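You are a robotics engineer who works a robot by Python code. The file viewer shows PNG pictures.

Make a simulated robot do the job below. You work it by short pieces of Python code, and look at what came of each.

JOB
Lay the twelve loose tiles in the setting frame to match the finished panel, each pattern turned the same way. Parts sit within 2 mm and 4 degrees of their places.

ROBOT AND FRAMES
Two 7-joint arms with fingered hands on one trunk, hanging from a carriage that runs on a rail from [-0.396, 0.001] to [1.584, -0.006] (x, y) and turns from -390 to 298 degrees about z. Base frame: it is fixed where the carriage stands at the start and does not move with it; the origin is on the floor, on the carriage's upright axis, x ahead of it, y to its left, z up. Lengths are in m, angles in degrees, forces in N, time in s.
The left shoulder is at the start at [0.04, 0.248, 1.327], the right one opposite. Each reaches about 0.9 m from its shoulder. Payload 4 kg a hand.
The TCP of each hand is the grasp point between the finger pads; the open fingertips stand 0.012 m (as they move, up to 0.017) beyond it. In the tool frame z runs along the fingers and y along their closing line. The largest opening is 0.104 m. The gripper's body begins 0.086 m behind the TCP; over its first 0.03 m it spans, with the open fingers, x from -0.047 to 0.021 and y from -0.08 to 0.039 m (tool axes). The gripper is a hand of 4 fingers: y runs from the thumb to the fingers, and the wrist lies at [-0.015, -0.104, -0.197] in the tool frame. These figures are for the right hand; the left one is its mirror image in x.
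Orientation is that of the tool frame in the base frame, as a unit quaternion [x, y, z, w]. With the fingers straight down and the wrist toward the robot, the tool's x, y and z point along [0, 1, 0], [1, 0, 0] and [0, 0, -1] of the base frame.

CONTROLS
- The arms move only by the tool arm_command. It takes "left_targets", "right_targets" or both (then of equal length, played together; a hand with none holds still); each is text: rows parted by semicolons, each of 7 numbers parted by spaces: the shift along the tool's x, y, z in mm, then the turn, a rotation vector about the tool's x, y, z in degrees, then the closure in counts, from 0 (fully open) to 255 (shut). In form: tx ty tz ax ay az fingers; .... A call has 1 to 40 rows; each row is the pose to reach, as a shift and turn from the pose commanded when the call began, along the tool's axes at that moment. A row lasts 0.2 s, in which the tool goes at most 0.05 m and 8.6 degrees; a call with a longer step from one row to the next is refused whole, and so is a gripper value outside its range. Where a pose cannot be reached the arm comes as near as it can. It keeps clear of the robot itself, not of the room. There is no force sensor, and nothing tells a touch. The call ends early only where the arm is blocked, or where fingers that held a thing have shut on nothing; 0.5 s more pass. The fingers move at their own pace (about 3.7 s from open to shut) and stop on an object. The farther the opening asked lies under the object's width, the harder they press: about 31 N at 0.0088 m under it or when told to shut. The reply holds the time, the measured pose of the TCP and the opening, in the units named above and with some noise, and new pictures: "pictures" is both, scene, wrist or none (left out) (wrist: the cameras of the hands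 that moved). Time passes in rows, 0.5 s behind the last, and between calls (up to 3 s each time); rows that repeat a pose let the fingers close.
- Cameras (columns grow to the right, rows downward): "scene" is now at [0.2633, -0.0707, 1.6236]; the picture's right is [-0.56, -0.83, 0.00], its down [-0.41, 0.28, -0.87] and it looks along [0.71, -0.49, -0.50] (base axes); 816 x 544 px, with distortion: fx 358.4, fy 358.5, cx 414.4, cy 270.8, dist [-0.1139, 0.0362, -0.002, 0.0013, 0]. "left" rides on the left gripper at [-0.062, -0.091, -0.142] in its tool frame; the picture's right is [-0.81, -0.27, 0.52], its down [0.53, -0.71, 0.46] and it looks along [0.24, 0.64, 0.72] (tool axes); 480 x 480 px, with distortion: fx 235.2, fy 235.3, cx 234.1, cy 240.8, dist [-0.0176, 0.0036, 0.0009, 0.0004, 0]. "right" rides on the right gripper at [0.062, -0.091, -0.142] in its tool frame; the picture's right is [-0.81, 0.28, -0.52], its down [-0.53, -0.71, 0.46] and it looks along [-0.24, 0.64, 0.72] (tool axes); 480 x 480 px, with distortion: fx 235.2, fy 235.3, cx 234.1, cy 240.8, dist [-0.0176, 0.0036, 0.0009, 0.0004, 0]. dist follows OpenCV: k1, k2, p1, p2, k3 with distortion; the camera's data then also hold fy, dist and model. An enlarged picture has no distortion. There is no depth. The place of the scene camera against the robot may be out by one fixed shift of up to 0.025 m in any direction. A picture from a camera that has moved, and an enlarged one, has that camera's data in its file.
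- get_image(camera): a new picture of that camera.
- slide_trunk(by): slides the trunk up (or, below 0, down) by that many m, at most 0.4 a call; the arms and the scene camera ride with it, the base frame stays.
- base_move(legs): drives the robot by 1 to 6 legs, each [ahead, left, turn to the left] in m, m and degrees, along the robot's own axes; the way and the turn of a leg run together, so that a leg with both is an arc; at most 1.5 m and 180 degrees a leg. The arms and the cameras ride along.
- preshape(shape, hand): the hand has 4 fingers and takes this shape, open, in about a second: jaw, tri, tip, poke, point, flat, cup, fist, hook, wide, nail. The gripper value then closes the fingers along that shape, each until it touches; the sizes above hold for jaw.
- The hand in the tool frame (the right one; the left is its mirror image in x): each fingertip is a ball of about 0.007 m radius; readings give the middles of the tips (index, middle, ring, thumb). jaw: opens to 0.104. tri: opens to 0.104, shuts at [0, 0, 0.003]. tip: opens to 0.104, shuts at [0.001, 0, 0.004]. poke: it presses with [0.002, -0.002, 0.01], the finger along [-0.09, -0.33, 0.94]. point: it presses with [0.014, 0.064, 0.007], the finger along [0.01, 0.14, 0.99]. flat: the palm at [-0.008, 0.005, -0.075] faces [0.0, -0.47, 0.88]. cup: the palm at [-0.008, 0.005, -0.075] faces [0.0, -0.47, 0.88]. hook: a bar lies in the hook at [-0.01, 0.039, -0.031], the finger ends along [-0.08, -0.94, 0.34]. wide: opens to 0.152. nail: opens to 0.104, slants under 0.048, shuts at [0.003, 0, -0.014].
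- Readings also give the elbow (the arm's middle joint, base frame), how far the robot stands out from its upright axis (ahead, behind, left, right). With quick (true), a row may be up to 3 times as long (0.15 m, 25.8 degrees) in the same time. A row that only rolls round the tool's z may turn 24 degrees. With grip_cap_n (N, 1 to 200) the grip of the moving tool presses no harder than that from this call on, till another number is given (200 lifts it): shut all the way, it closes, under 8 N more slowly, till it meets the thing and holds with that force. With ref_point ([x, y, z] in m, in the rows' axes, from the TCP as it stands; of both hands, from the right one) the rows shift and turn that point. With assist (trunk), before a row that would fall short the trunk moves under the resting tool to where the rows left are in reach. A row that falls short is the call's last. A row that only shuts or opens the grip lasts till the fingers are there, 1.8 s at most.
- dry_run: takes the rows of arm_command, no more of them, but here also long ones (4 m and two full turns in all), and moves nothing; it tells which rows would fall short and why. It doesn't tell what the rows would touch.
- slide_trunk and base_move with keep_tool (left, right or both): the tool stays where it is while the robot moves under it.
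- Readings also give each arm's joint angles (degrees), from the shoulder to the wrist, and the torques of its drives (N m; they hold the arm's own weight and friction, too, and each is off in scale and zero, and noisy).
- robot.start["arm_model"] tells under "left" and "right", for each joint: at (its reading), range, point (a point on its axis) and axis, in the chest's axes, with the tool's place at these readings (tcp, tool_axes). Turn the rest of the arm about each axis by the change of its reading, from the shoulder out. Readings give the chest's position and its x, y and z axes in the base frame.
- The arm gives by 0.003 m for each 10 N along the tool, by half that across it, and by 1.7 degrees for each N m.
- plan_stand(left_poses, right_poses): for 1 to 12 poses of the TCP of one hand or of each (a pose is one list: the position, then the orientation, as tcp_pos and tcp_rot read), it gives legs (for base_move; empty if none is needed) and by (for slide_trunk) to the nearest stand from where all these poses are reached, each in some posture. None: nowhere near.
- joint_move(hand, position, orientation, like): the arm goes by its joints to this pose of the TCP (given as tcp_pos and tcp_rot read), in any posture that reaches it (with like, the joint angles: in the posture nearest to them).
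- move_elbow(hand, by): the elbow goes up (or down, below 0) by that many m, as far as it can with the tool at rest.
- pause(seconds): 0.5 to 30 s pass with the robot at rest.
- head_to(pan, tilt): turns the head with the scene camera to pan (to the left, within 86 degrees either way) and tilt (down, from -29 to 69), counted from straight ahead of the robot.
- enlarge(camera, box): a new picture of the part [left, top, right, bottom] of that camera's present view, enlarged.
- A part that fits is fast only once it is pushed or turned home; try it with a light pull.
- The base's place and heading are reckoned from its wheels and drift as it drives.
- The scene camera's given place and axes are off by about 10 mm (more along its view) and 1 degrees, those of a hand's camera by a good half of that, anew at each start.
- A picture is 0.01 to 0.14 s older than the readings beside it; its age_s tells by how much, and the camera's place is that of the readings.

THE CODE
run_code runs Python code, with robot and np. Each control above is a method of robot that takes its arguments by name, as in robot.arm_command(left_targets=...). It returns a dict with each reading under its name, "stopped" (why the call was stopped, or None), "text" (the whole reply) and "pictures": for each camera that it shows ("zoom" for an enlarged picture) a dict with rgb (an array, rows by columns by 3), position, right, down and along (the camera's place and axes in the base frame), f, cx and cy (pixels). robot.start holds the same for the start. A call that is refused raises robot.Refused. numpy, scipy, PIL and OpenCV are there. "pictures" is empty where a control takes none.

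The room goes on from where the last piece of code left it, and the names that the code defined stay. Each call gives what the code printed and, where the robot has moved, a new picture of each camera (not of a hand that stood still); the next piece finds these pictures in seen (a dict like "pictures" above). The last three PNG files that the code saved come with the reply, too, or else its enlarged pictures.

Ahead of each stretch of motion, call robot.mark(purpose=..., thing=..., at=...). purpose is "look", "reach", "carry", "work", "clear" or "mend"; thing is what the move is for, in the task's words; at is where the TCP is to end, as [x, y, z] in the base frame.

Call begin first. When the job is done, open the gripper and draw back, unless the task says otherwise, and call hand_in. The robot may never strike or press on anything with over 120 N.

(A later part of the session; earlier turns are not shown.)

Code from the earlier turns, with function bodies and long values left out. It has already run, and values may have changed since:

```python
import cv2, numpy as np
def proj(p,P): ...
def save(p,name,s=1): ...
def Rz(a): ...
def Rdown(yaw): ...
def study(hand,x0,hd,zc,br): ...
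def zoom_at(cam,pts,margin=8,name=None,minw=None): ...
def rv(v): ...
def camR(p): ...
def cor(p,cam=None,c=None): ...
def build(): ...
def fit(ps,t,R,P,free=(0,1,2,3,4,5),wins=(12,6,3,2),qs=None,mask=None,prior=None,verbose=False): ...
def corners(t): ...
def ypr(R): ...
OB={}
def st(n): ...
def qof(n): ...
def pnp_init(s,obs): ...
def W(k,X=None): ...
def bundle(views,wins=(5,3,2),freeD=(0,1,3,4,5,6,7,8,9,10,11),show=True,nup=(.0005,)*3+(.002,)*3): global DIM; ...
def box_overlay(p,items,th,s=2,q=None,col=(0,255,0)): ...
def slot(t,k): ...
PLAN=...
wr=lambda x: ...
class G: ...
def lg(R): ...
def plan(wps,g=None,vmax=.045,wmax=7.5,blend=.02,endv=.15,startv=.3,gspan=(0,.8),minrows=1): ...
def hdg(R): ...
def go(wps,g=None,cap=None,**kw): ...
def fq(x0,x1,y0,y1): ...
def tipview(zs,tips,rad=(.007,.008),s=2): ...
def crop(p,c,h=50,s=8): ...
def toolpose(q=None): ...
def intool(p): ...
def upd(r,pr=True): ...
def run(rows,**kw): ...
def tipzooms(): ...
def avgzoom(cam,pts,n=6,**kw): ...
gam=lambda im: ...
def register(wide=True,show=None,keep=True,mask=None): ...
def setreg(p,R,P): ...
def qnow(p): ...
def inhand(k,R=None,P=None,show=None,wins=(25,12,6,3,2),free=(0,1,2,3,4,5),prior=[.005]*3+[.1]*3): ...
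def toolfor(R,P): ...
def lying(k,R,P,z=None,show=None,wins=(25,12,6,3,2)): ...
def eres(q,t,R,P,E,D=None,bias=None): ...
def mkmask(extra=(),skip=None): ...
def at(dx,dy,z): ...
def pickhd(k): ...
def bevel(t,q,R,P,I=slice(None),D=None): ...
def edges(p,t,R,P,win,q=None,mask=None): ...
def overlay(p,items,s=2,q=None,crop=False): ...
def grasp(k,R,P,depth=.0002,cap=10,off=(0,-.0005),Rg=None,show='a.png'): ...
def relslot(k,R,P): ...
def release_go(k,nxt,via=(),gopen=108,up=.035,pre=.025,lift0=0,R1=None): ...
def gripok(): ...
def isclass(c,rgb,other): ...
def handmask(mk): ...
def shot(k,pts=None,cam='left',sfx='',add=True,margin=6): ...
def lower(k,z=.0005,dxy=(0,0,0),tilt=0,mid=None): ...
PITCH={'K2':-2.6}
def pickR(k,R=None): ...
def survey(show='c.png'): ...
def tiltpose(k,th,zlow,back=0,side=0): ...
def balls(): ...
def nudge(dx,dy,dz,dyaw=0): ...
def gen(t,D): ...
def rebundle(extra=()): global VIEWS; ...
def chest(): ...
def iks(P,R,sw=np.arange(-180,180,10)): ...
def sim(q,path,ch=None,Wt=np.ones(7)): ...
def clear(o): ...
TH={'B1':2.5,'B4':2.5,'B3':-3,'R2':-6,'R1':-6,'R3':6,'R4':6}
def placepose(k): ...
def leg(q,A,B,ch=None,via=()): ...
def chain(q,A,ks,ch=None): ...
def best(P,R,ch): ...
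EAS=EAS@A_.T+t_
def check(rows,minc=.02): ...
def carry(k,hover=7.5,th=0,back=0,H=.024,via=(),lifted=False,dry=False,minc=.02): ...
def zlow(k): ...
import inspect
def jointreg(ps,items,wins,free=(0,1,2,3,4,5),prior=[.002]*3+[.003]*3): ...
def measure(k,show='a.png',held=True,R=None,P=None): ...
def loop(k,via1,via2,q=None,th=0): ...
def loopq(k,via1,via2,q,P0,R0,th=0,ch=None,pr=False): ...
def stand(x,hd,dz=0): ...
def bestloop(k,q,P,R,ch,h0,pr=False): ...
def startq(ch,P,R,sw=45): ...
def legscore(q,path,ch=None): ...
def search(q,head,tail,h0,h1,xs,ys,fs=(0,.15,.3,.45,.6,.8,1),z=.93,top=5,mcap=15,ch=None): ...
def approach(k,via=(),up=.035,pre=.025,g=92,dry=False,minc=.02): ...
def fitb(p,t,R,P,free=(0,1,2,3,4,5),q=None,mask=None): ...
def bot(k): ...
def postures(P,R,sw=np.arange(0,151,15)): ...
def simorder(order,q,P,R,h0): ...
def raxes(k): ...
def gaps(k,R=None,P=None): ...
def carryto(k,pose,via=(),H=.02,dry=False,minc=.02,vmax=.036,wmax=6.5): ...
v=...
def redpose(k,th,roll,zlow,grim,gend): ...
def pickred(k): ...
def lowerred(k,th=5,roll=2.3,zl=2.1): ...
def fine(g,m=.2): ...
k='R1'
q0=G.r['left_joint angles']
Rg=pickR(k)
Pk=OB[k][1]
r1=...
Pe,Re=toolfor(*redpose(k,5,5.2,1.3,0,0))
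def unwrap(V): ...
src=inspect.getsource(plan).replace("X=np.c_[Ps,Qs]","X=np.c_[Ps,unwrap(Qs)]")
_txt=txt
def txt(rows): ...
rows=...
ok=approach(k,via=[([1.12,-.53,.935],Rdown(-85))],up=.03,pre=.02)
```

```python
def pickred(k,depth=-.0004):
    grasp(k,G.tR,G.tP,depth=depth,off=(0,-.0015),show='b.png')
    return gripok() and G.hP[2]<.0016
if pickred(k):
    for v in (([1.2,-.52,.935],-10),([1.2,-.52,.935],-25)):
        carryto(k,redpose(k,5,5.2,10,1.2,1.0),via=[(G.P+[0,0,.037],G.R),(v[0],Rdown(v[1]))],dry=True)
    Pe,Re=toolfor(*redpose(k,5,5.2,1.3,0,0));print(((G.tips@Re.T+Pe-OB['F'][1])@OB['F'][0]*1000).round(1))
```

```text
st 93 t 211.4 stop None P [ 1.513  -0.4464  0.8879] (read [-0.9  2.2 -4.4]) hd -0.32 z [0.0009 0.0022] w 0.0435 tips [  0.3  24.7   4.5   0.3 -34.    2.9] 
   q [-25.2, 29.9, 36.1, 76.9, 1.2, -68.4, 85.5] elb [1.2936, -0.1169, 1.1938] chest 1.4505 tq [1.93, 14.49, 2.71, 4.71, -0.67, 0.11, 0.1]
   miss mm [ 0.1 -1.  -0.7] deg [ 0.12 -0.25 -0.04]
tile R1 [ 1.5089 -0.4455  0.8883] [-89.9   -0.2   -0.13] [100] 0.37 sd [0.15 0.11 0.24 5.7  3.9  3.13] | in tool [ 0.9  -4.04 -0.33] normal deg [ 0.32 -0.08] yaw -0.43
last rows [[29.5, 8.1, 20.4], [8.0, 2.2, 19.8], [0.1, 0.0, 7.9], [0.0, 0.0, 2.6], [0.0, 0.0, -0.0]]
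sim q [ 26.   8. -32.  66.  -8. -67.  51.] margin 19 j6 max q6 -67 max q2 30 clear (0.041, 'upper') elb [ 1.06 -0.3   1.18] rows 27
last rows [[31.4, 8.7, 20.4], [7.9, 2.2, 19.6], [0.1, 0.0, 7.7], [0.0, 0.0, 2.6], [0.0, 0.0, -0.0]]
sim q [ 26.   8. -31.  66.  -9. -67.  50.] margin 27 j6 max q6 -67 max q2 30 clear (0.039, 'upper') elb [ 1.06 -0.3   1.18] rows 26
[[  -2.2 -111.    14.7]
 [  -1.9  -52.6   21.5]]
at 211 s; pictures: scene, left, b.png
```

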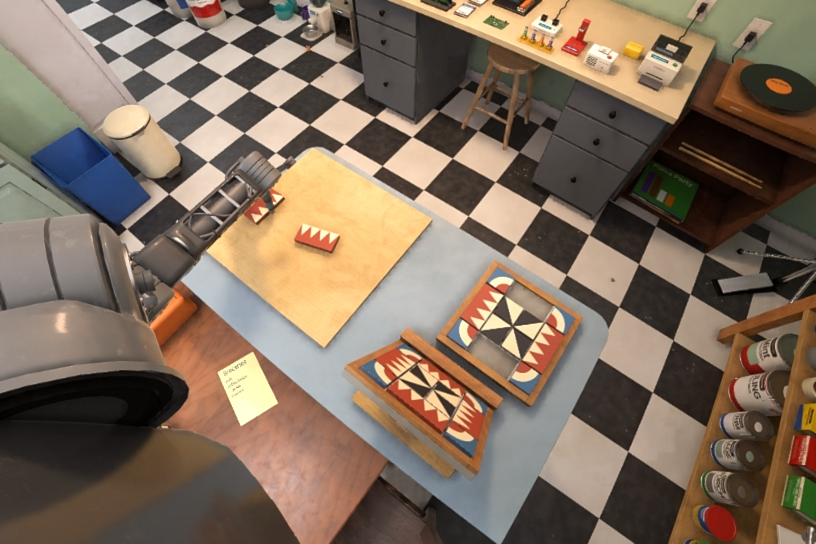

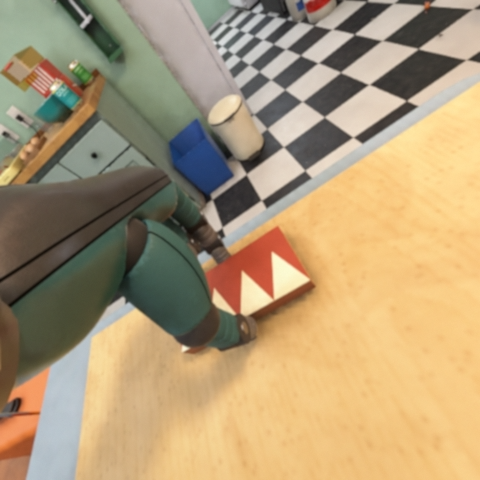

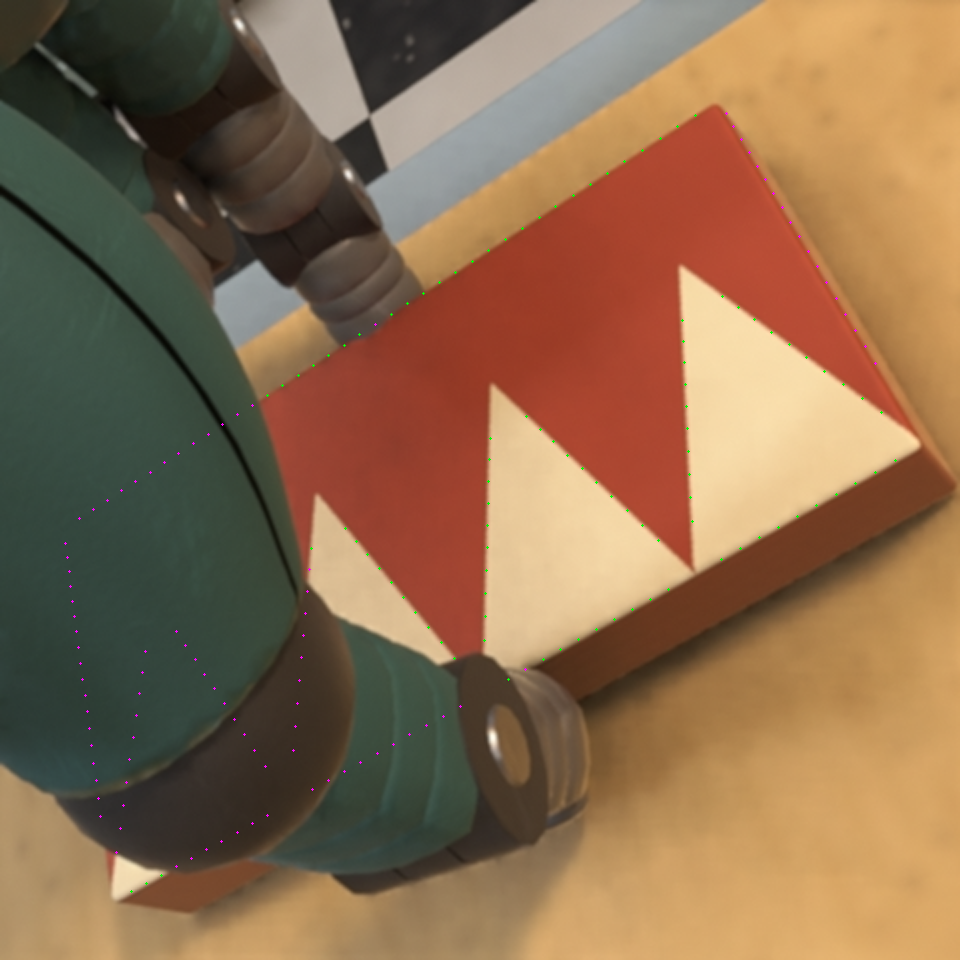

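```python
if carryto(k,redpose(k,5.2,6,10,1.3,1.1),via=[(G.P+[0,0,.037],G.R),([1.2,-.52,.935],Rdown(-22))]):
    measure(k);balls();gaps(k)
    Pe,Re=toolfor(*redpose(k,5.2,6,1.8,0,0));print(((G.tips@Re.T+Pe-OB['F'][1])@OB['F'][0]*1000).round(1))
```

```text
last rows [[31.5, 8.7, 20.4], [7.9, 2.2, 19.6], [0.1, 0.0, 7.7], [0.0, 0.0, 2.6], [0.0, -0.0, 0.0]]
sim q [ 26.   8. -32.  65.  -9. -67.  50.] margin 26 j6 max q6 -67 max q2 30 clear (0.039, 'upper') elb [ 1.05 -0.3   1.18] rows 26
st 94 t 216.9 stop None P [ 0.8083 -0.6289  0.9104] (read [-0.7  2.8 -4.9]) hd -92.12 z [0.1102 0.0845] w 0.0433 tips [ -0.7  25.7   4.5   1.1 -33.5   3.3] 
   q [27.4, 9.7, -35.7, 66.0, -5.9, -68.3, 52.5] elb [1.0635, -0.3067, 1.1728] chest 1.4496 tq [16.88, -0.44, 0.08, 6.83, -0.53, 0.44, 0.1]
   miss mm [-1.9 -1.6 -0.3] deg [-0.21  0.15 -0.18]
reg hand [-0.3 -1.  -0.9] [-1.56  0.07  0.04] {'F': 152, 'K': 543, 'B': 508, 'R': 646} 0.41 sd [0.04 0.03 0.09 1.38 0.63 0.41] scene [-0.13  0.06  0.  ] -1.51 {'F': 156, 'K': 533, 'B': 437, 'R': 350} 0.31
 hand  top [-2.43 -1.78 18.39] bottom [-1.01 -0.58] yaw -1.20 tilt(x,y) [ 5.   -5.79] z 11.1..25.9 [77] 0.16 | in tool [ 1.2  -4.1  -0.46] [ 0.39 -0.03]
 scene top [-2.43 -1.78 18.39] bottom [-1.01 -0.58] yaw -1.20 tilt(x,y) [ 5.   -5.79] z 11.1..25.9 [0] None
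 ball centres in frame [[-4.1, -112.0, 24.7], [-1.8, -53.2, 31.2]] bottoms [18.  23.5]
 (side gap,end gap,z) {'rim/low': (1.44, -0.55, 11.1), 'rim/high': (-1.2, 2.3, 21.5), 'in/low': (-0.04, 0.28, 15.5), 'in/high': (2.6, 1.47, 25.9)}
[[  -3.3 -112.2   15.5]
 [  -2.   -53.3   22.3]]
at 217 s; pictures: scene, left, a.png
```

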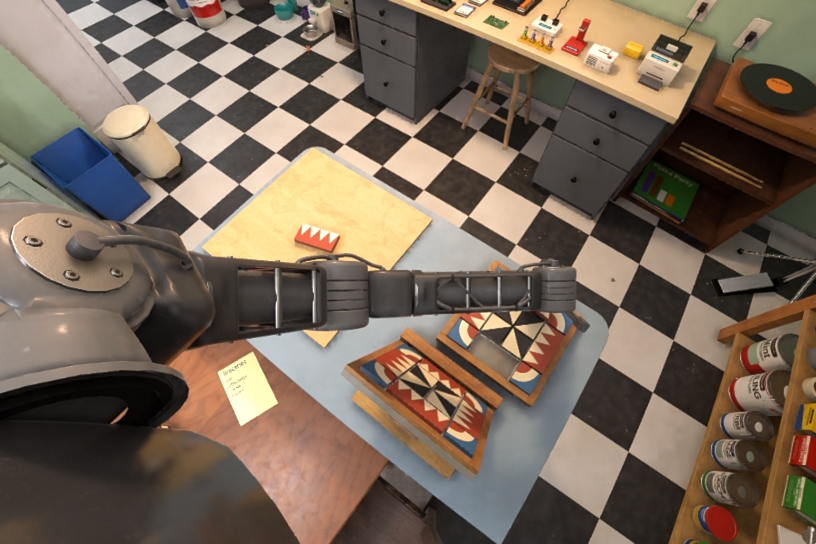

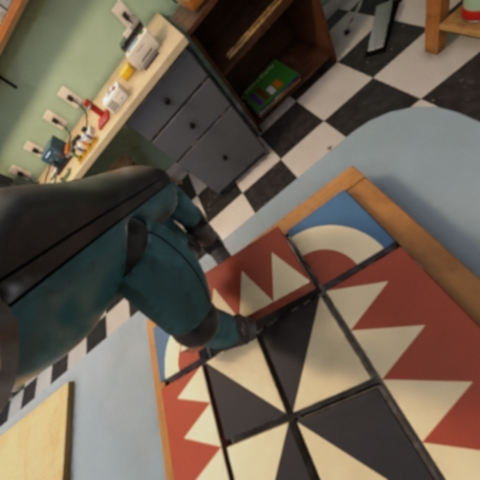

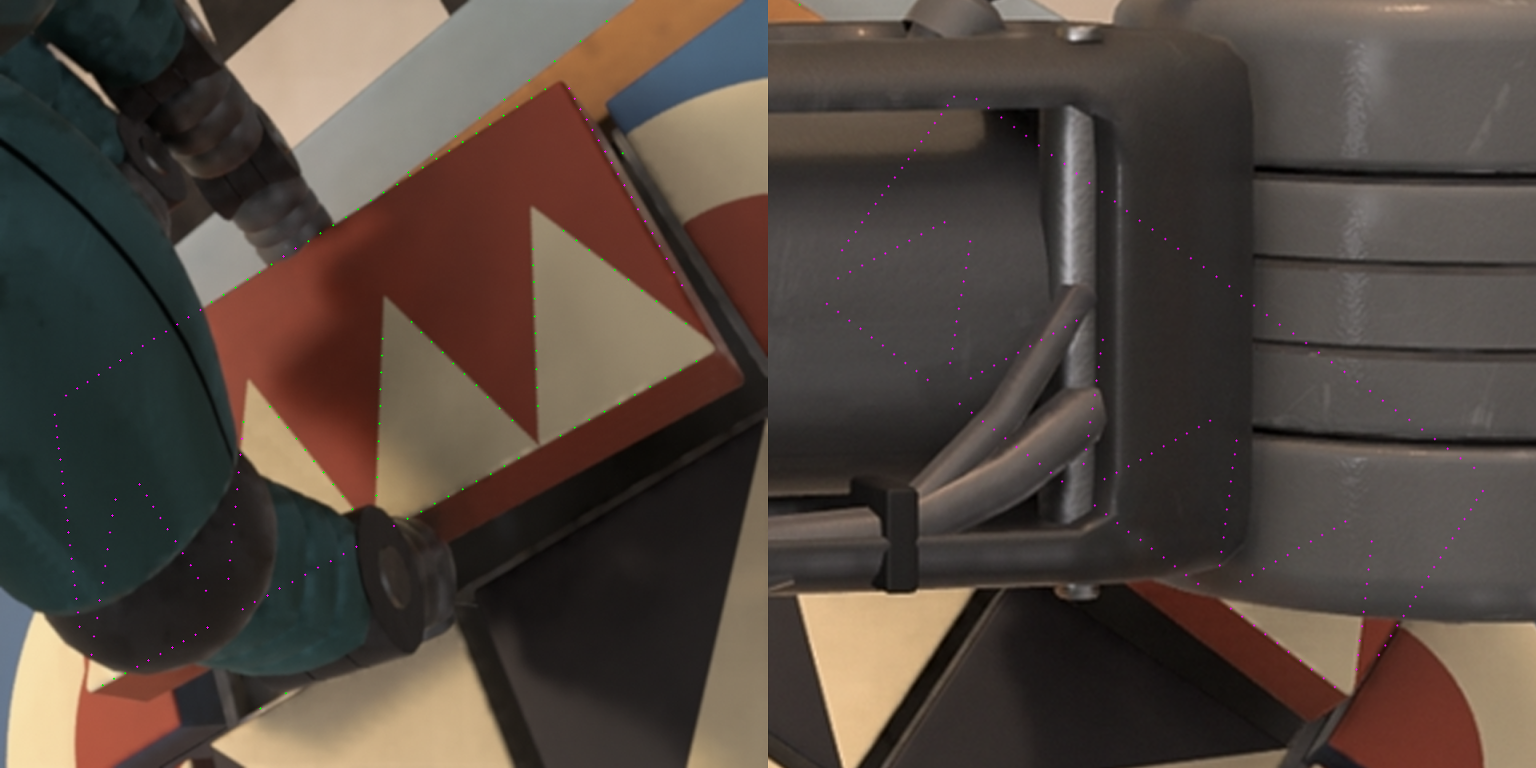

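```python
def tuck(k,th,roll,zl):
    go([toolfor(*redpose(k,th,roll,8.3,1.6,1.3)),toolfor(*redpose(k,th,roll,zl+.3,1.0,1.2)),toolfor(*redpose(k,th,roll,zl,-.3,-.7))],vmax=.0028,blend=0,startv=.5,endv=.3)
    measure(k);balls();return gaps(k)
g=tuck(k,5.3,6.5,1.8)
```

```text
st 95 t 218.3 stop None P [ 0.8075 -0.6274  0.9025] (read [ 0.1  0.2 -4.8]) hd -91.17 z [0.1213 0.0942] w 0.0433 tips [ -0.7  25.7   4.5   1.1 -33.5   3.3] 
   q [28.0, 8.7, -35.8, 63.3, -6.5, -67.8, 53.3] elb [1.0569, -0.3091, 1.1757] chest 1.4496 tq [17.39, -0.7, -0.28, 6.65, -0.46, 0.33, 0.11]
   miss mm [-0.7  1.  -0.3] deg [ 0.31  0.06 -0.04]
reg hand [-1.3  0.3 -0. ] [-1.47  0.05 -0.03] {'F': 166, 'K': 468, 'B': 532, 'R': 633} 0.37 sd [0.03 0.03 0.08 1.23 0.58 0.4 ] scene [-0.03  0.11  0.  ] -1.51 {'F': 166, 'K': 518, 'B': 450, 'R': 352} 0.32
 hand  top [-2.41 -1.58  9.68] bottom [-0.82 -0.26] yaw -0.37 tilt(x,y) [ 5.43 -6.5 ] z 1.6..18.1 [77] 0.11 | in tool [ 1.25 -4.05 -0.45] [ 0.29 -0.14]
 scene top [-2.41 -1.58  9.68] bottom [-0.82 -0.26] yaw -0.37 tilt(x,y) [ 5.43 -6.5 ] z 1.6..18.1 [0] None
 ball centres in frame [[-3.6, -111.7, 15.7], [-2.3, -52.9, 22.8]] bottoms [ 9.  15.1]
 (side gap,end gap,z) {'rim/low': (0.51, -0.13, 1.6), 'rim/high': (-0.17, 1.78, 13.3), 'in/low': (0.36, 0.14, 6.3), 'in/high': (1.59, 1.73, 18.1)}
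at 218 s; pictures: scene, left, a.png
```

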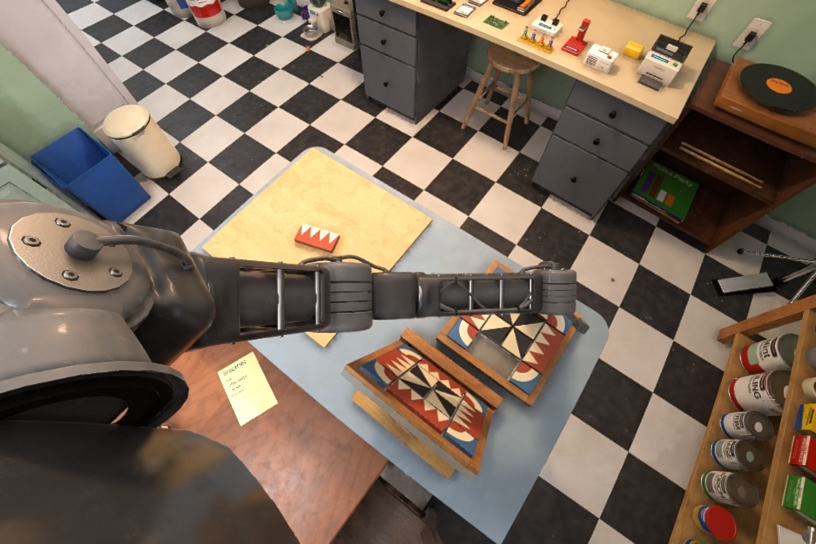

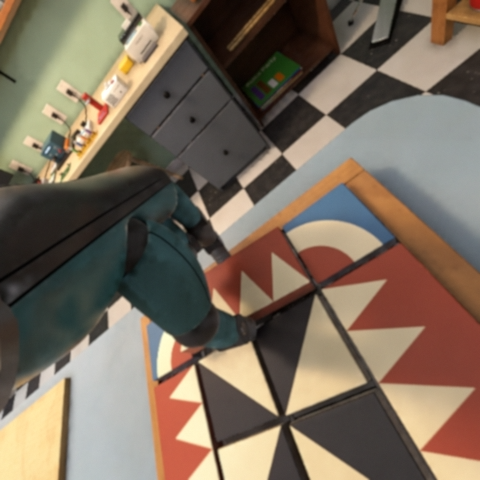

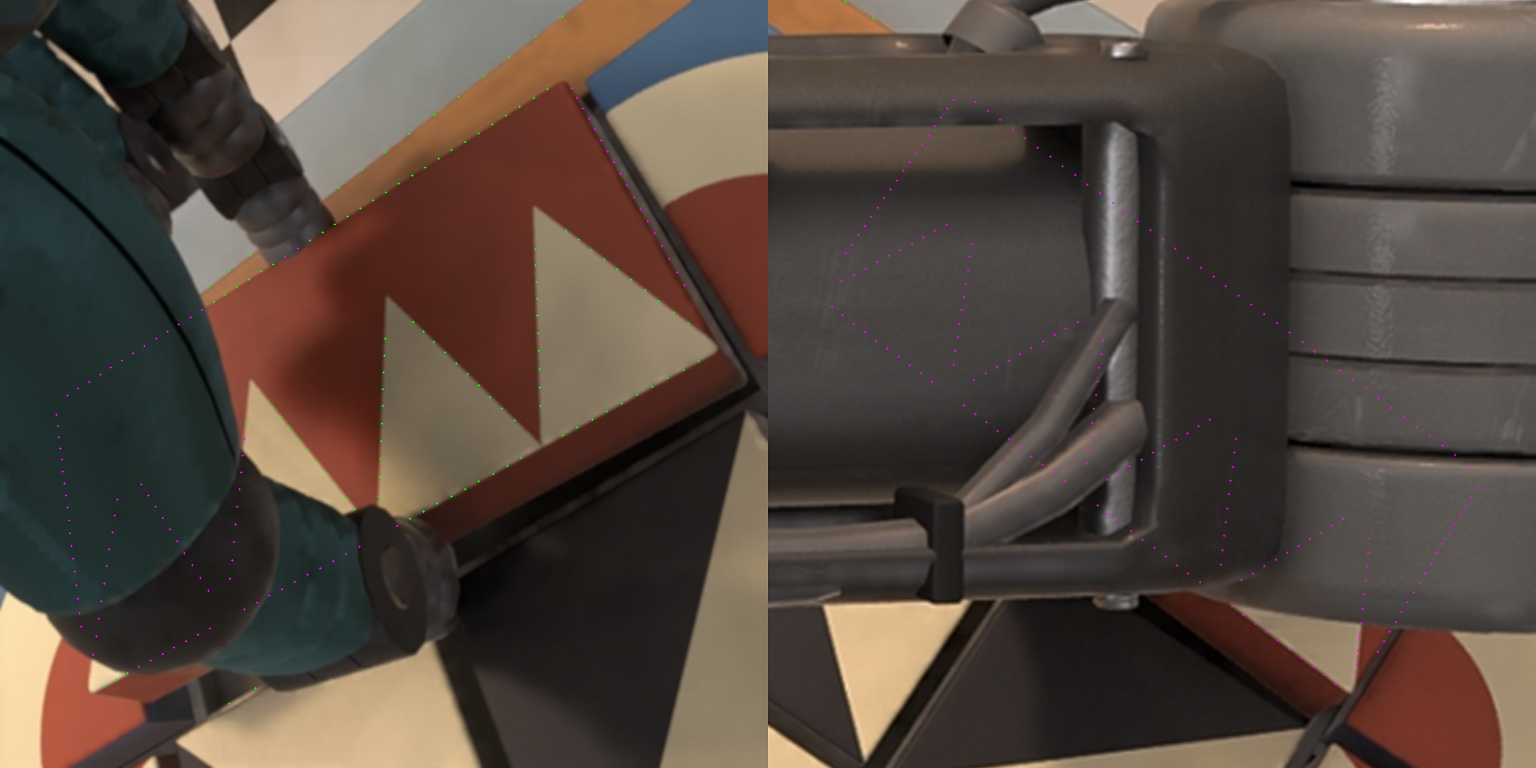

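```python
print(release_go(k,None,gopen=114));gaps(k)
```

```text
st 96 t 219.6 stop None P [ 0.8075 -0.628   0.9025] (read [ 0.   0.3 -4.7]) hd -91.17 z [0.1213 0.0937] w 0.0591 tips [  1.3  36.7   3.4  -0.2 -37.3   3. ] 
   q [28.1, 8.7, -35.9, 63.1, -6.5, -67.7, 53.3] elb [1.0577, -0.3086, 1.1753] chest 1.4496 tq [16.0, -0.69, -0.35, 5.99, -0.32, 0.26, 0.06]
   miss mm [-1.2 -0.3 -0.1] deg [ 0.02 -0.03  0.05]
reg hand [-1.2  0.3 -0.1] [-1.47  0.06 -0.02] {'F': 164, 'K': 504, 'B': 537, 'R': 637} 0.47 sd [0.04 0.03 0.08 1.24 0.58 0.4 ] scene [-0.09  0.01  0.  ] -1.5 {'F': 168, 'K': 528, 'B': 465, 'R': 361} 0.36
 hand  top [-0.51 -0.14 -0.1 ] bottom [-0.52 -0.21] yaw -0.23 tilt(x,y) [-0.29  0.04] z -0.3..0.1 [82] 0.19 | in tool [ 2.04 -5.09  9.73] [ 6.83 -5.78]
 scene top [-0.51 -0.24 -0.1 ] bottom [-0.52 -0.31] yaw -0.14 tilt(x,y) [-0.29  0.04] z -0.3..0.1 [11] 0.06
True
 (side gap,end gap,z) {'rim/low': (0.55, -0.02, 0.1), 'rim/high': (0.13, 1.22, -0.0), 'in/low': (0.63, 0.18, -0.2), 'in/high': (1.05, 1.02, -0.3)}
at 220 s; pictures: scene, left, b.png
```

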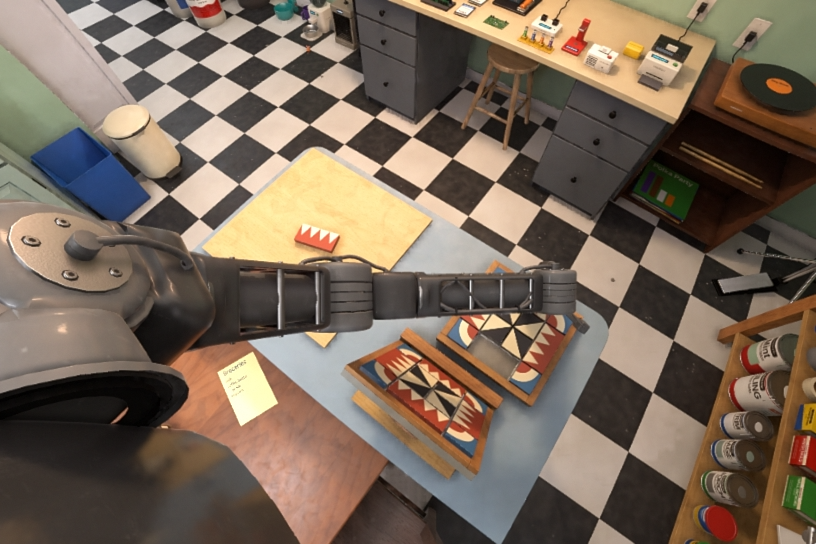

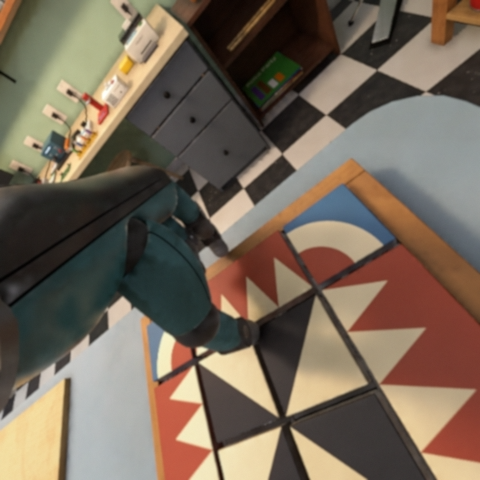

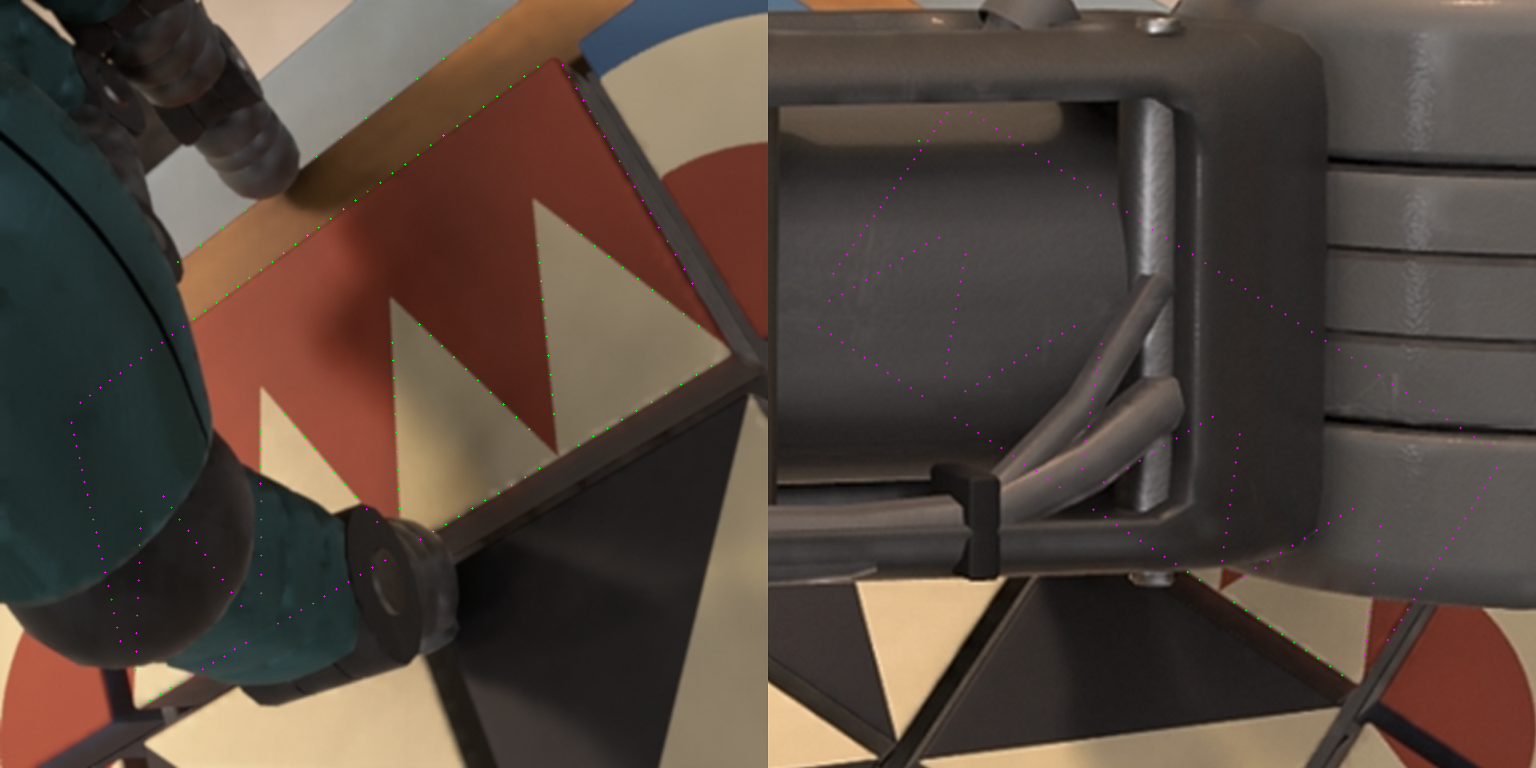

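```python
k='R3';q0=G.r['left_joint angles'];Pk=OB[k][1]
for pl,pt in (((0,-270),.2),((0,-90),-1.0)):
    PLAN[k]=pl;PITCH[k]=pt;Rg=pickR(k);h=pickhd(k);print('==',pl,h)
    r1=search(q0,[(G.P,G.R),(G.P+[0,0,.03],G.R)],[(Pk+[0,0,.035],Rg),(Pk,Rg)],-91,h,(.95,1.05,1.15,1.25),(-.5,-.57),fs=(.2,.35,.5,.65,.8),top=3)
    G.hR=Rg.T@OB[k][0];G.hP=np.array([0,-.0015,.0005]);Pe,Re=toolfor(*redpose(k,5,5.5,1.5,0,0))
    r2=search(r1[0][2]['q'],[(Pk,Rg),(Pk+[0,0,.035],Rg)],[(Pe+[0,-.02,.03],Re),(Pe,Re)],h,pl[1],(1.0,1.12),(-.48,-.54),fs=(0,.5,1,2,3) if pl[1]==-90 else (0,.5,1),top=3)
    postures(Pe,Re,np.arange(45,110,15))
print(EAS.min(0),EAS.max(0),len(EAS))
p=robot.get_image(camera='scene')['pictures']['scene'];p['cam']='scene'
z=shot('F',EAS,cam='scene',sfx='e',add=False);im=cv2.resize(z['rgb'],None,fx=2,fy=2)
for u in proj(qnow(z),EAS):cv2.circle(im,(int(u[0]*2),int(u[1]*2)),2,(0,255,0),-1)
save(im,'a.png',.8)
```

```text
== (0, -270) -252.76
1.4 (0.95, -0.57, -196) {'m': 10.3, 'j': 7, 'q6': -48, 'q2': 71, 'cl': (0.045, 'upper'), 'L': 0.609, 'tv': 556, 'q': array([   8.,   65.,  -40.,   60.,   95.,  -86., -162.])}
1.4 (1.05, -0.57, -196) {'m': 10.3, 'j': 7, 'q6': -45, 'q2': 71, 'cl': (0.045, 'upper'), 'L': 0.611, 'tv': 561, 'q': array([   7.,   65.,  -39.,   60.,   94.,  -87., -162.])}
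1.4 (0.95, -0.57, -172) {'m': 10.3, 'j': 7, 'q6': -44, 'q2': 71, 'cl': (0.045, 'upper'), 'L': 0.609, 'tv': 571, 'q': array([   8.,   65.,  -39.,   60.,   94.,  -87., -162.])}
4.2 (1.12, -0.48, -261) {'m': 11.1, 'j': 7, 'q6': -86, 'q2': 71, 'cl': (0.066, 'wrist'), 'L': 0.578, 'tv': 228, 'q': array([  36.,   20.,  -56.,   65.,   70.,  -91., -128.])}
4.2 (1.12, -0.48, -253) {'m': 11.1, 'j': 7, 'q6': -86, 'q2': 71, 'cl': (0.066, 'wrist'), 'L': 0.578, 'tv': 229, 'q': array([  36.,   20.,  -57.,   65.,   71.,  -91., -128.])}
4.2 (1.12, -0.48, -270) {'m': 11.1, 'j': 7, 'q6': -86, 'q2': 71, 'cl': (0.066, 'wrist'), 'L': 0.578, 'tv': 231, 'q': array([  35.,   19.,  -55.,   65.,   69.,  -92., -128.])}
   45 [  33.   18.  -50.   65.   64.  -95. -130.] 20 [ 1.09 -0.34  1.19] (0.069, 'wrist')
   45 [  33.   18.  -50.   65. -116.   95.   50.] 20 [ 1.09 -0.34  1.19] (0.069, 'wrist')
   60 [  40.   22.  -65.   65.   77.  -87. -127.] 28 [ 1.1  -0.37  1.22] (0.069, 'wrist')
   60 [  40.   22.  -65.   65. -103.   87.   53.] 28 [ 1.1  -0.37  1.22] (0.069, 'wrist')
   75 [  49.   25.  -81.   65.   90.  -79. -126.] 36 [ 1.1  -0.39  1.25] (0.069, 'wrist')
   75 [ 49.  25. -81.  65. -90.  79.  54.] 36 [ 1.1  -0.39  1.25] (0.069, 'wrist')
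   90 [  58.   25.  -97.   65.  103.  -72. -127.] 43 [ 1.09 -0.41  1.28] (0.069, 'wrist')
   90 [ 58.  25. -97.  65. -77.  72.  53.] 43 [ 1.09 -0.41  1.28] (0.069, 'wrist')
   105 [  67.   23. -113.   65.  117.  -64. -130.] 34 [ 1.08 -0.43  1.32] (0.069, 'wrist')
   105 [  67.   23. -113.   65.  -63.   64.   50.] 34 [ 1.08 -0.43  1.32] (0.069, 'wrist')
== (0, -90) -72.76
1.6 (1.25, -0.57, -87) {'m': 10.0, 'j': 1, 'q6': -32, 'q2': 59, 'cl': (0.045, 'upper'), 'L': 0.646, 'tv': 383, 'q': array([-51.,  40.,  19., 100.,   9., -32.,  59.])}
1.5 (1.25, -0.57, -85) {'m': 9.8, 'j': 1, 'q6': -32, 'q2': 57, 'cl': (0.045, 'upper'), 'L': 0.646, 'tv': 372, 'q': array([-51.,  40.,  18., 100.,   9., -32.,  60.])}
1.2 (1.25, -0.57, -82) {'m': 9.5, 'j': 1, 'q6': -31, 'q2': 55, 'cl': (0.045, 'upper'), 'L': 0.646, 'tv': 365, 'q': array([-51.,  41.,  18., 100.,   9., -31.,  61.])}
-25.9 (1.0, -0.54, -73) {'m': 9.9, 'j': 1, 'q6': -32, 'q2': 41, 'cl': (-0.046, 'fore'), 'L': 0.601, 'tv': 297, 'q': array([ -1.,   9., -38.,  95., -35., -72.,  65.])}
-25.9 (1.12, -0.54, -73) {'m': 9.9, 'j': 1, 'q6': -32, 'q2': 41, 'cl': (-0.046, 'fore'), 'L': 0.603, 'tv': 294, 'q': array([ -1.,   9., -38.,  95., -35., -72.,  65.])}
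-26.3 (1.0, -0.54, -81) {'m': 9.9, 'j': 1, 'q6': -32, 'q2': 41, 'cl': (-0.047, 'fore'), 'L': 0.601, 'tv': 297, 'q': array([ -2.,   9., -38.,  95., -35., -72.,  65.])}
   45 [ 21.  26. -68.  95. -14. -82.  89.] 33 [ 1.15 -0.29  1.17] (0.01, 'fore')
   60 [ 34.  28. -84.  95.  -5. -84.  99.] 31 [ 1.15 -0.34  1.2 ] (0.014, 'fore')
   75 [  47.   28. -100.   95.    5.  -84.  110.] 31 [ 1.13 -0.38  1.24] (0.014, 'fore')
   90 [  59.   25. -115.   95.   14.  -83.  120.] 32 [ 1.1  -0.41  1.28] (0.014, 'fore')
   105 [  69.   19. -129.   95.   23.  -79.  130.] 18 [ 1.06 -0.43  1.32] (0.014, 'fore')
   105 [  69.   19. -129.   95. -157.   79.  -50.] 7 [ 1.06 -0.43  1.32] (0.014, 'fore')
[ 0.7565 -0.3708  0.8776] [ 1.0055 -0.2218  1.1   ] 800
at 220 s; pictures: a.png
```

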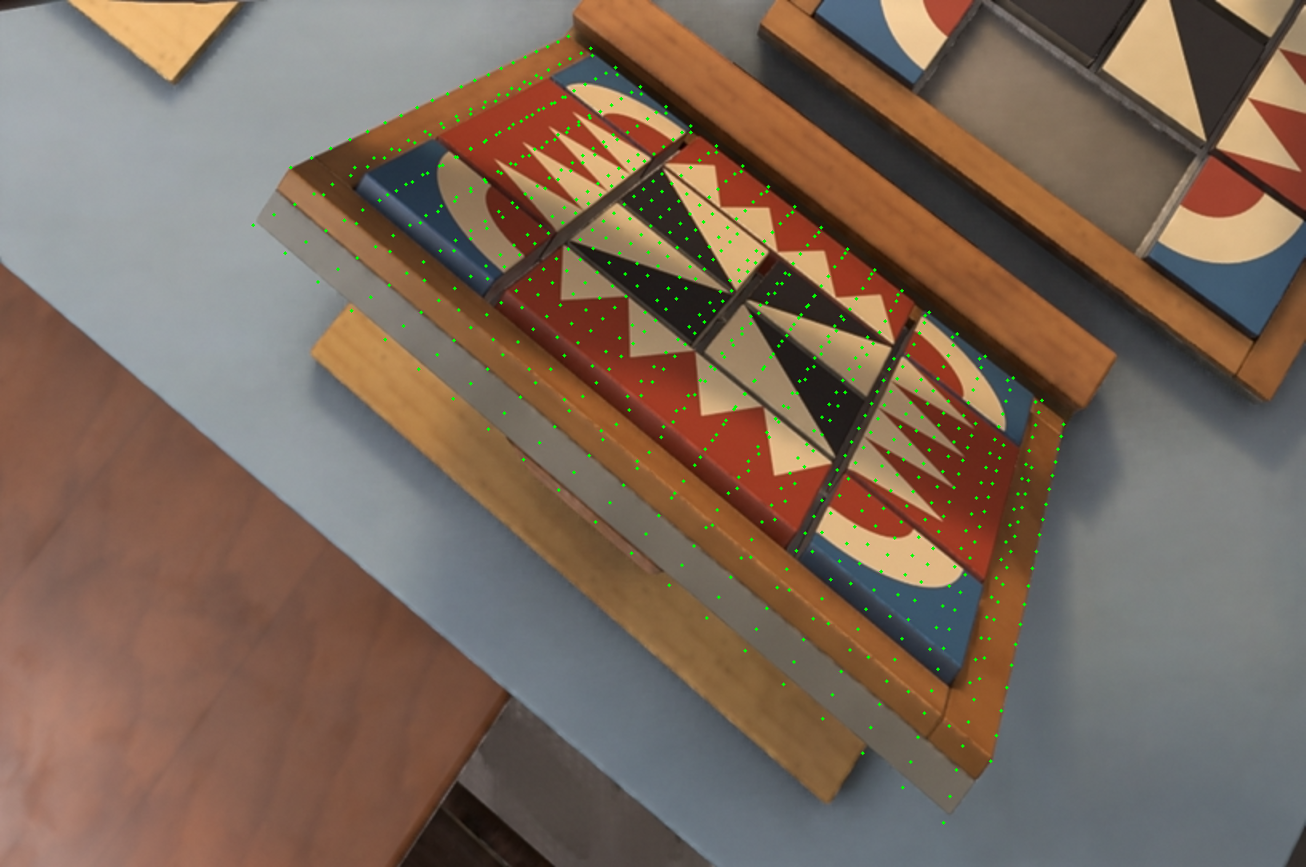

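```python
PLAN[k]=(0,-270);PITCH[k]=.2;TH[k]=-5
ok=approach(k,via=[([1.05,-.56,.935],Rdown(-180))],up=.03,pre=.02);print(ok)
if ok: survey('c.png')
```

```text
sim q [   5.   68.  -37.   65.   96.  -87. -160.] margin 12 j7 max q6 -42 max q2 70 clear (0.05, 'upper') elb [ 1.35 -0.28  1.32] rows 25
st 97 t 225.1 stop None P [ 1.3238 -0.4542  0.9107] (read [ 0.4  1.1 -5.7]) hd 107.38 z [ 0.0016 -0.0055] w 0.0667 tips [  0.6  40.5   4.7  -0.1 -41.6   2.9] 
   q [2.3, 68.9, -34.6, 66.7, 96.1, -86.9, -158.8] elb [1.3558, -0.2779, 1.3204] chest 1.45 tq [7.47, 18.44, 2.33, -0.22, 0.32, -0.58, 0.09]
   miss mm [-0.8  2.   1.9] deg [-0.12 -0.03  0.15]
tile R3 [ 1.3238 -0.4572  0.8892] [17.22  0.    0.  ] [108] 0.14 sd [0.09 0.09 0.19 1.52] | in tool [ 0.83 -2.67 21.56] normal deg [ 0.01 -0.33] yaw 0.16
True
frame [-0.19  0.03  0.  ] -1.47 0.43
K4 top [0.2  0.36 0.  ] bottom  yaw -0.06 [75] 0.21 | free: dz -2.9 tilt [0.1 0. ]
K1 top [-0.14  0.43  0.  ] bott yaw -0.10 [96] 0.15 | free: dz 2.3 tilt [ 0.7 -0.1]
K3 top [ 0.22 -0.56  0.  ] bott yaw -0.09 [97] 0.15 | free: dz 13.1 tilt [1.9 0.3]
K2 top [ 0.04 -0.05  0.  ] bott yaw -0.05 [77] 0.34 | free: dz 7.5 tilt [ 2.  -0.3]
B2 top [-0.45 -0.71  0.  ] bott yaw -0.19 [138] 0.33 | free: dz -3.7 tilt [-0.5  0. ]
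B1 top [ 0.51 -0.49  0.  ] bott yaw -0.15 [138] 0.29 | free: dz -2.5 tilt [-0.2 -0.3]
B4 top [0.23 0.49 0.  ] bottom  yaw 0.00 [138] 0.22 | free: dz -2.8 tilt [-0.2 -0.2]
B3 top [-0.1  -0.57  0.  ] bott yaw -0.06 [138] 0.13 | free: dz -1.2 tilt [-0.2 -0.3]
R4 top [-0.07  0.23  0.  ] bott yaw -0.15 [178] 0.18 | free: dz -2.6 tilt [-0.3  0.1]
R2 top [0.17 0.27 0.  ] bottom  yaw -0.18 [178] 0.35 | free: dz -3.8 tilt [-0.6 -0.5]
R1 top [-0.62 -0.26  0.  ] bott yaw -0.15 [196] 0.35 | free: dz -1.8 tilt [-0.4 -0.3]
at 225 s; pictures: scene, left, a.png, c.png
```

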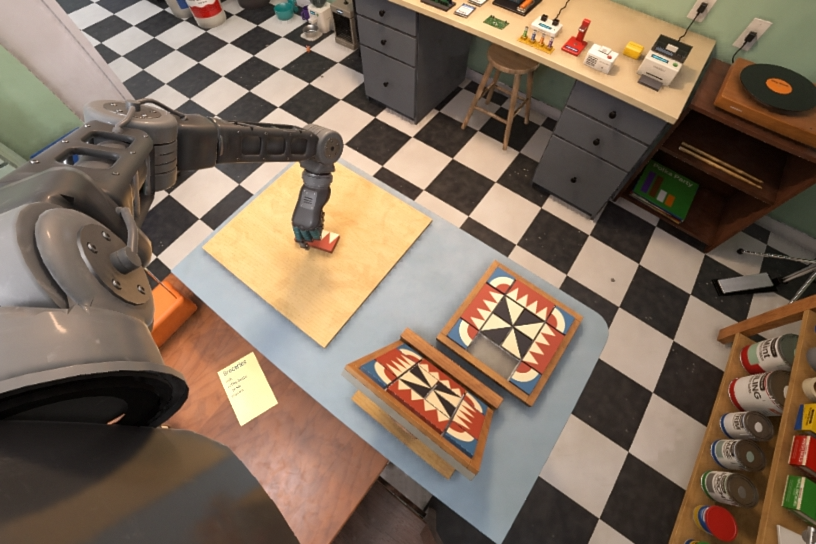

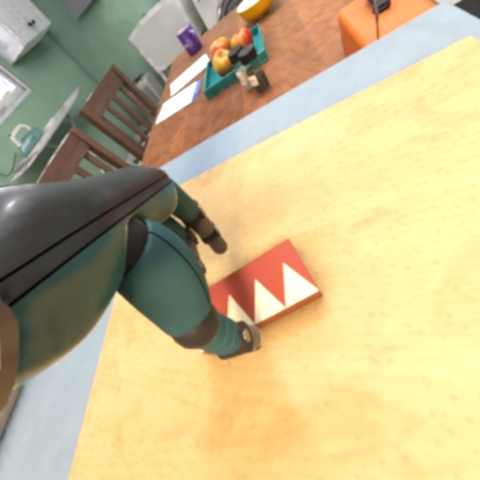

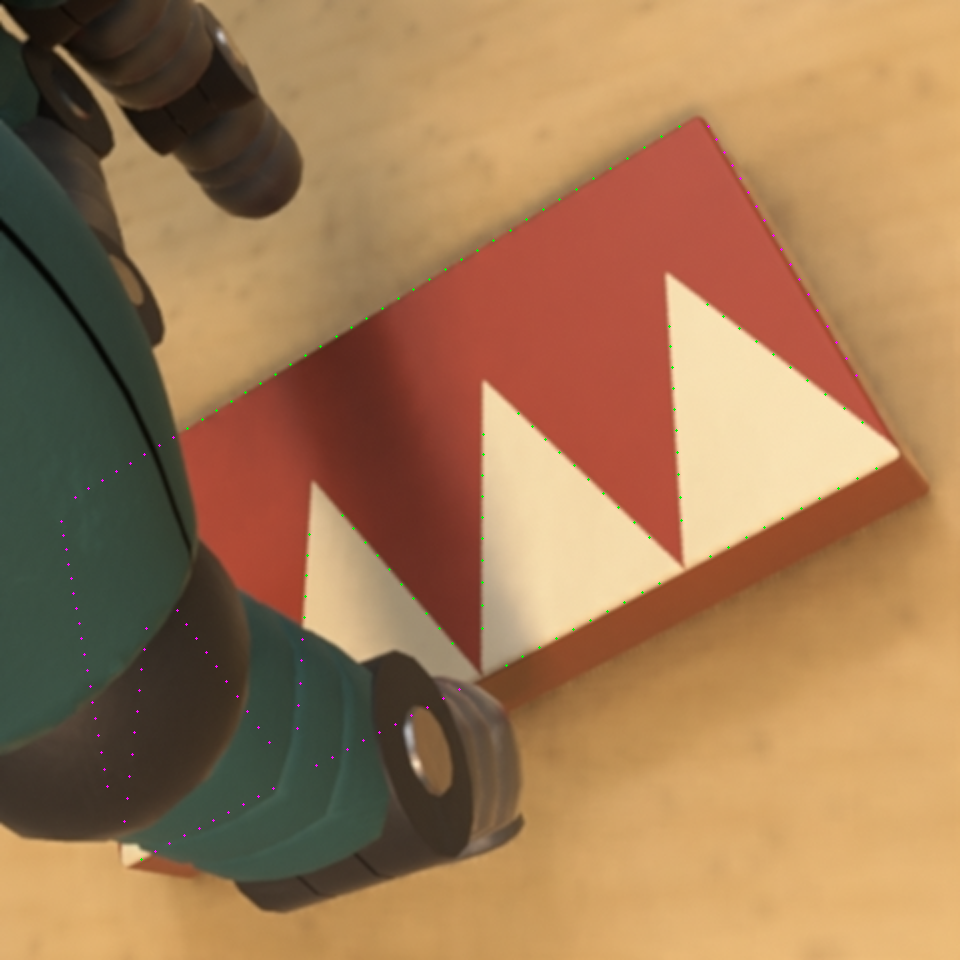

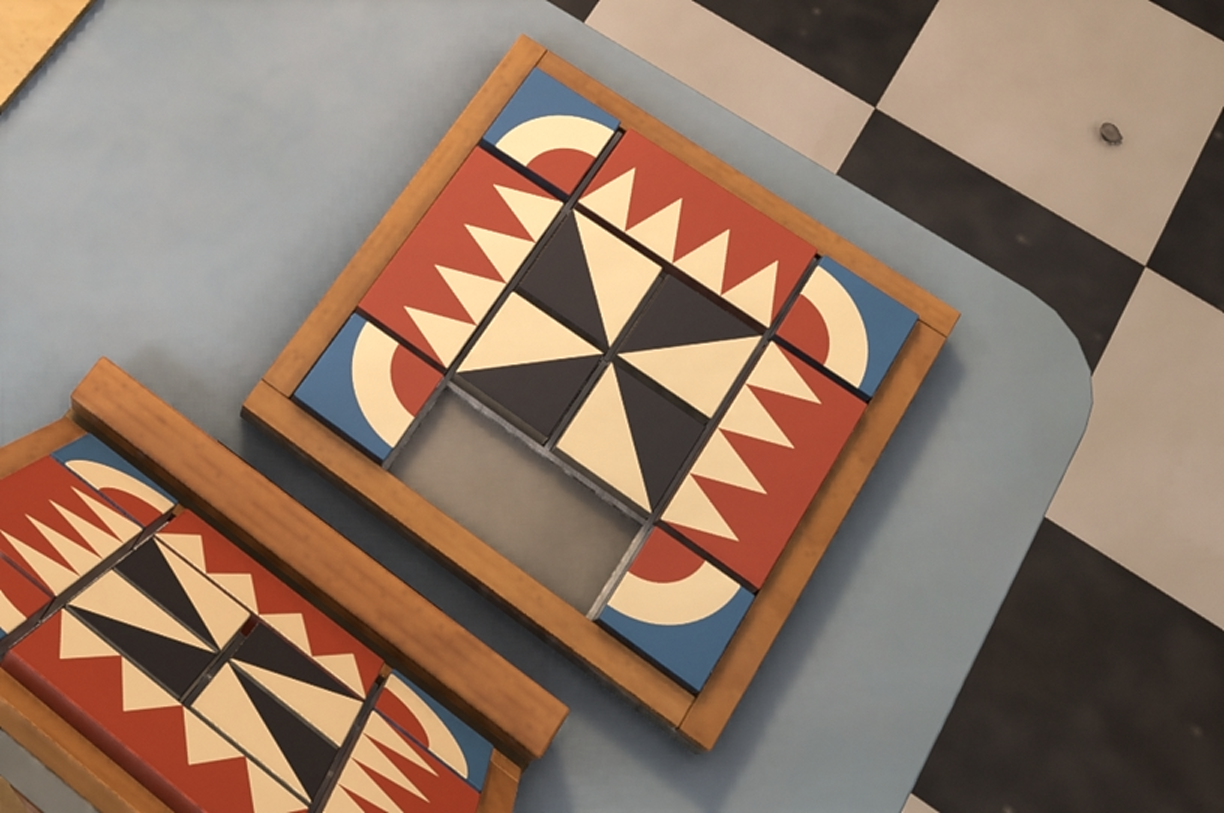

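```python
if pickred(k,-.0005):
    via=[(G.P+[0,0,.037],G.R),([1.02,-.49,.933],Rdown(-265))]
    carryto(k,redpose(k,5.2,6,10,1.3,1.1),via=via,dry=True)
    Pe,Re=toolfor(*redpose(k,5.2,6,1.8,0,0));print(((G.tips@Re.T+Pe-OB['F'][1])@OB['F'][0]*1000).round(1))
    box=np.array([[x,y,z] for x in(-.024,.01,.047) for y,z in((.05,.01),(.06,-.02),(.065,-.05),(.065,-.09),(.04,-.129))])
    rows=plan([*via,(Pe+[0,0,.028],Re),(Pe,Re)],vmax=.02,blend=.007)
    print('finger room',min(np.linalg.norm((box@R.T+P)[:,None]-EAS,axis=2).min() for P,R,_ in rows))
```

```text
st 98 t 227.8 stop None P [ 1.3236 -0.4548  0.8903] (read [-0.8  0.5 -5.6]) hd 106.99 z [ 0.0022 -0.004 ] w 0.045 tips [ -0.2  27.9   3.8  -0.3 -32.1   3.1] 
   q [4.9, 65.0, -35.8, 61.8, 93.1, -87.3, -160.8] elb [1.3437, -0.2765, 1.2985] chest 1.45 tq [7.87, 17.99, 2.26, -0.27, 0.36, -0.73, 0.04]
   miss mm [0.2 1.  0.7] deg [-0.04 -0.07 -0.22]
tile R3 [ 1.3249 -0.4564  0.8893] [17.15  0.09 -0.11] [100] 0.26 sd [0.15 0.12 0.25 3.3  5.97 3.23] | in tool [-0.79 -1.9   1.01] normal deg [ 0.08 -0.31] yaw -0.15
last rows [[31.4, -5.1, 20.1], [7.7, -1.2, 19.5], [0.1, -0.0, 7.6], [0.0, -0.0, 2.5], [0.0, -0.0, 0.0]]
sim q [  35.   20.  -53.   68.   68.  -93. -128.] margin 12 j7 max q6 -88 max q2 70 clear (0.074, 'wrist') elb [ 1.1  -0.35  1.21] rows 20
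[[  1.4 112.3  17.8]
 [  1.4  52.7  24.2]]
finger room 0.03395033751412555
at 228 s; pictures: scene, left, b.png
```

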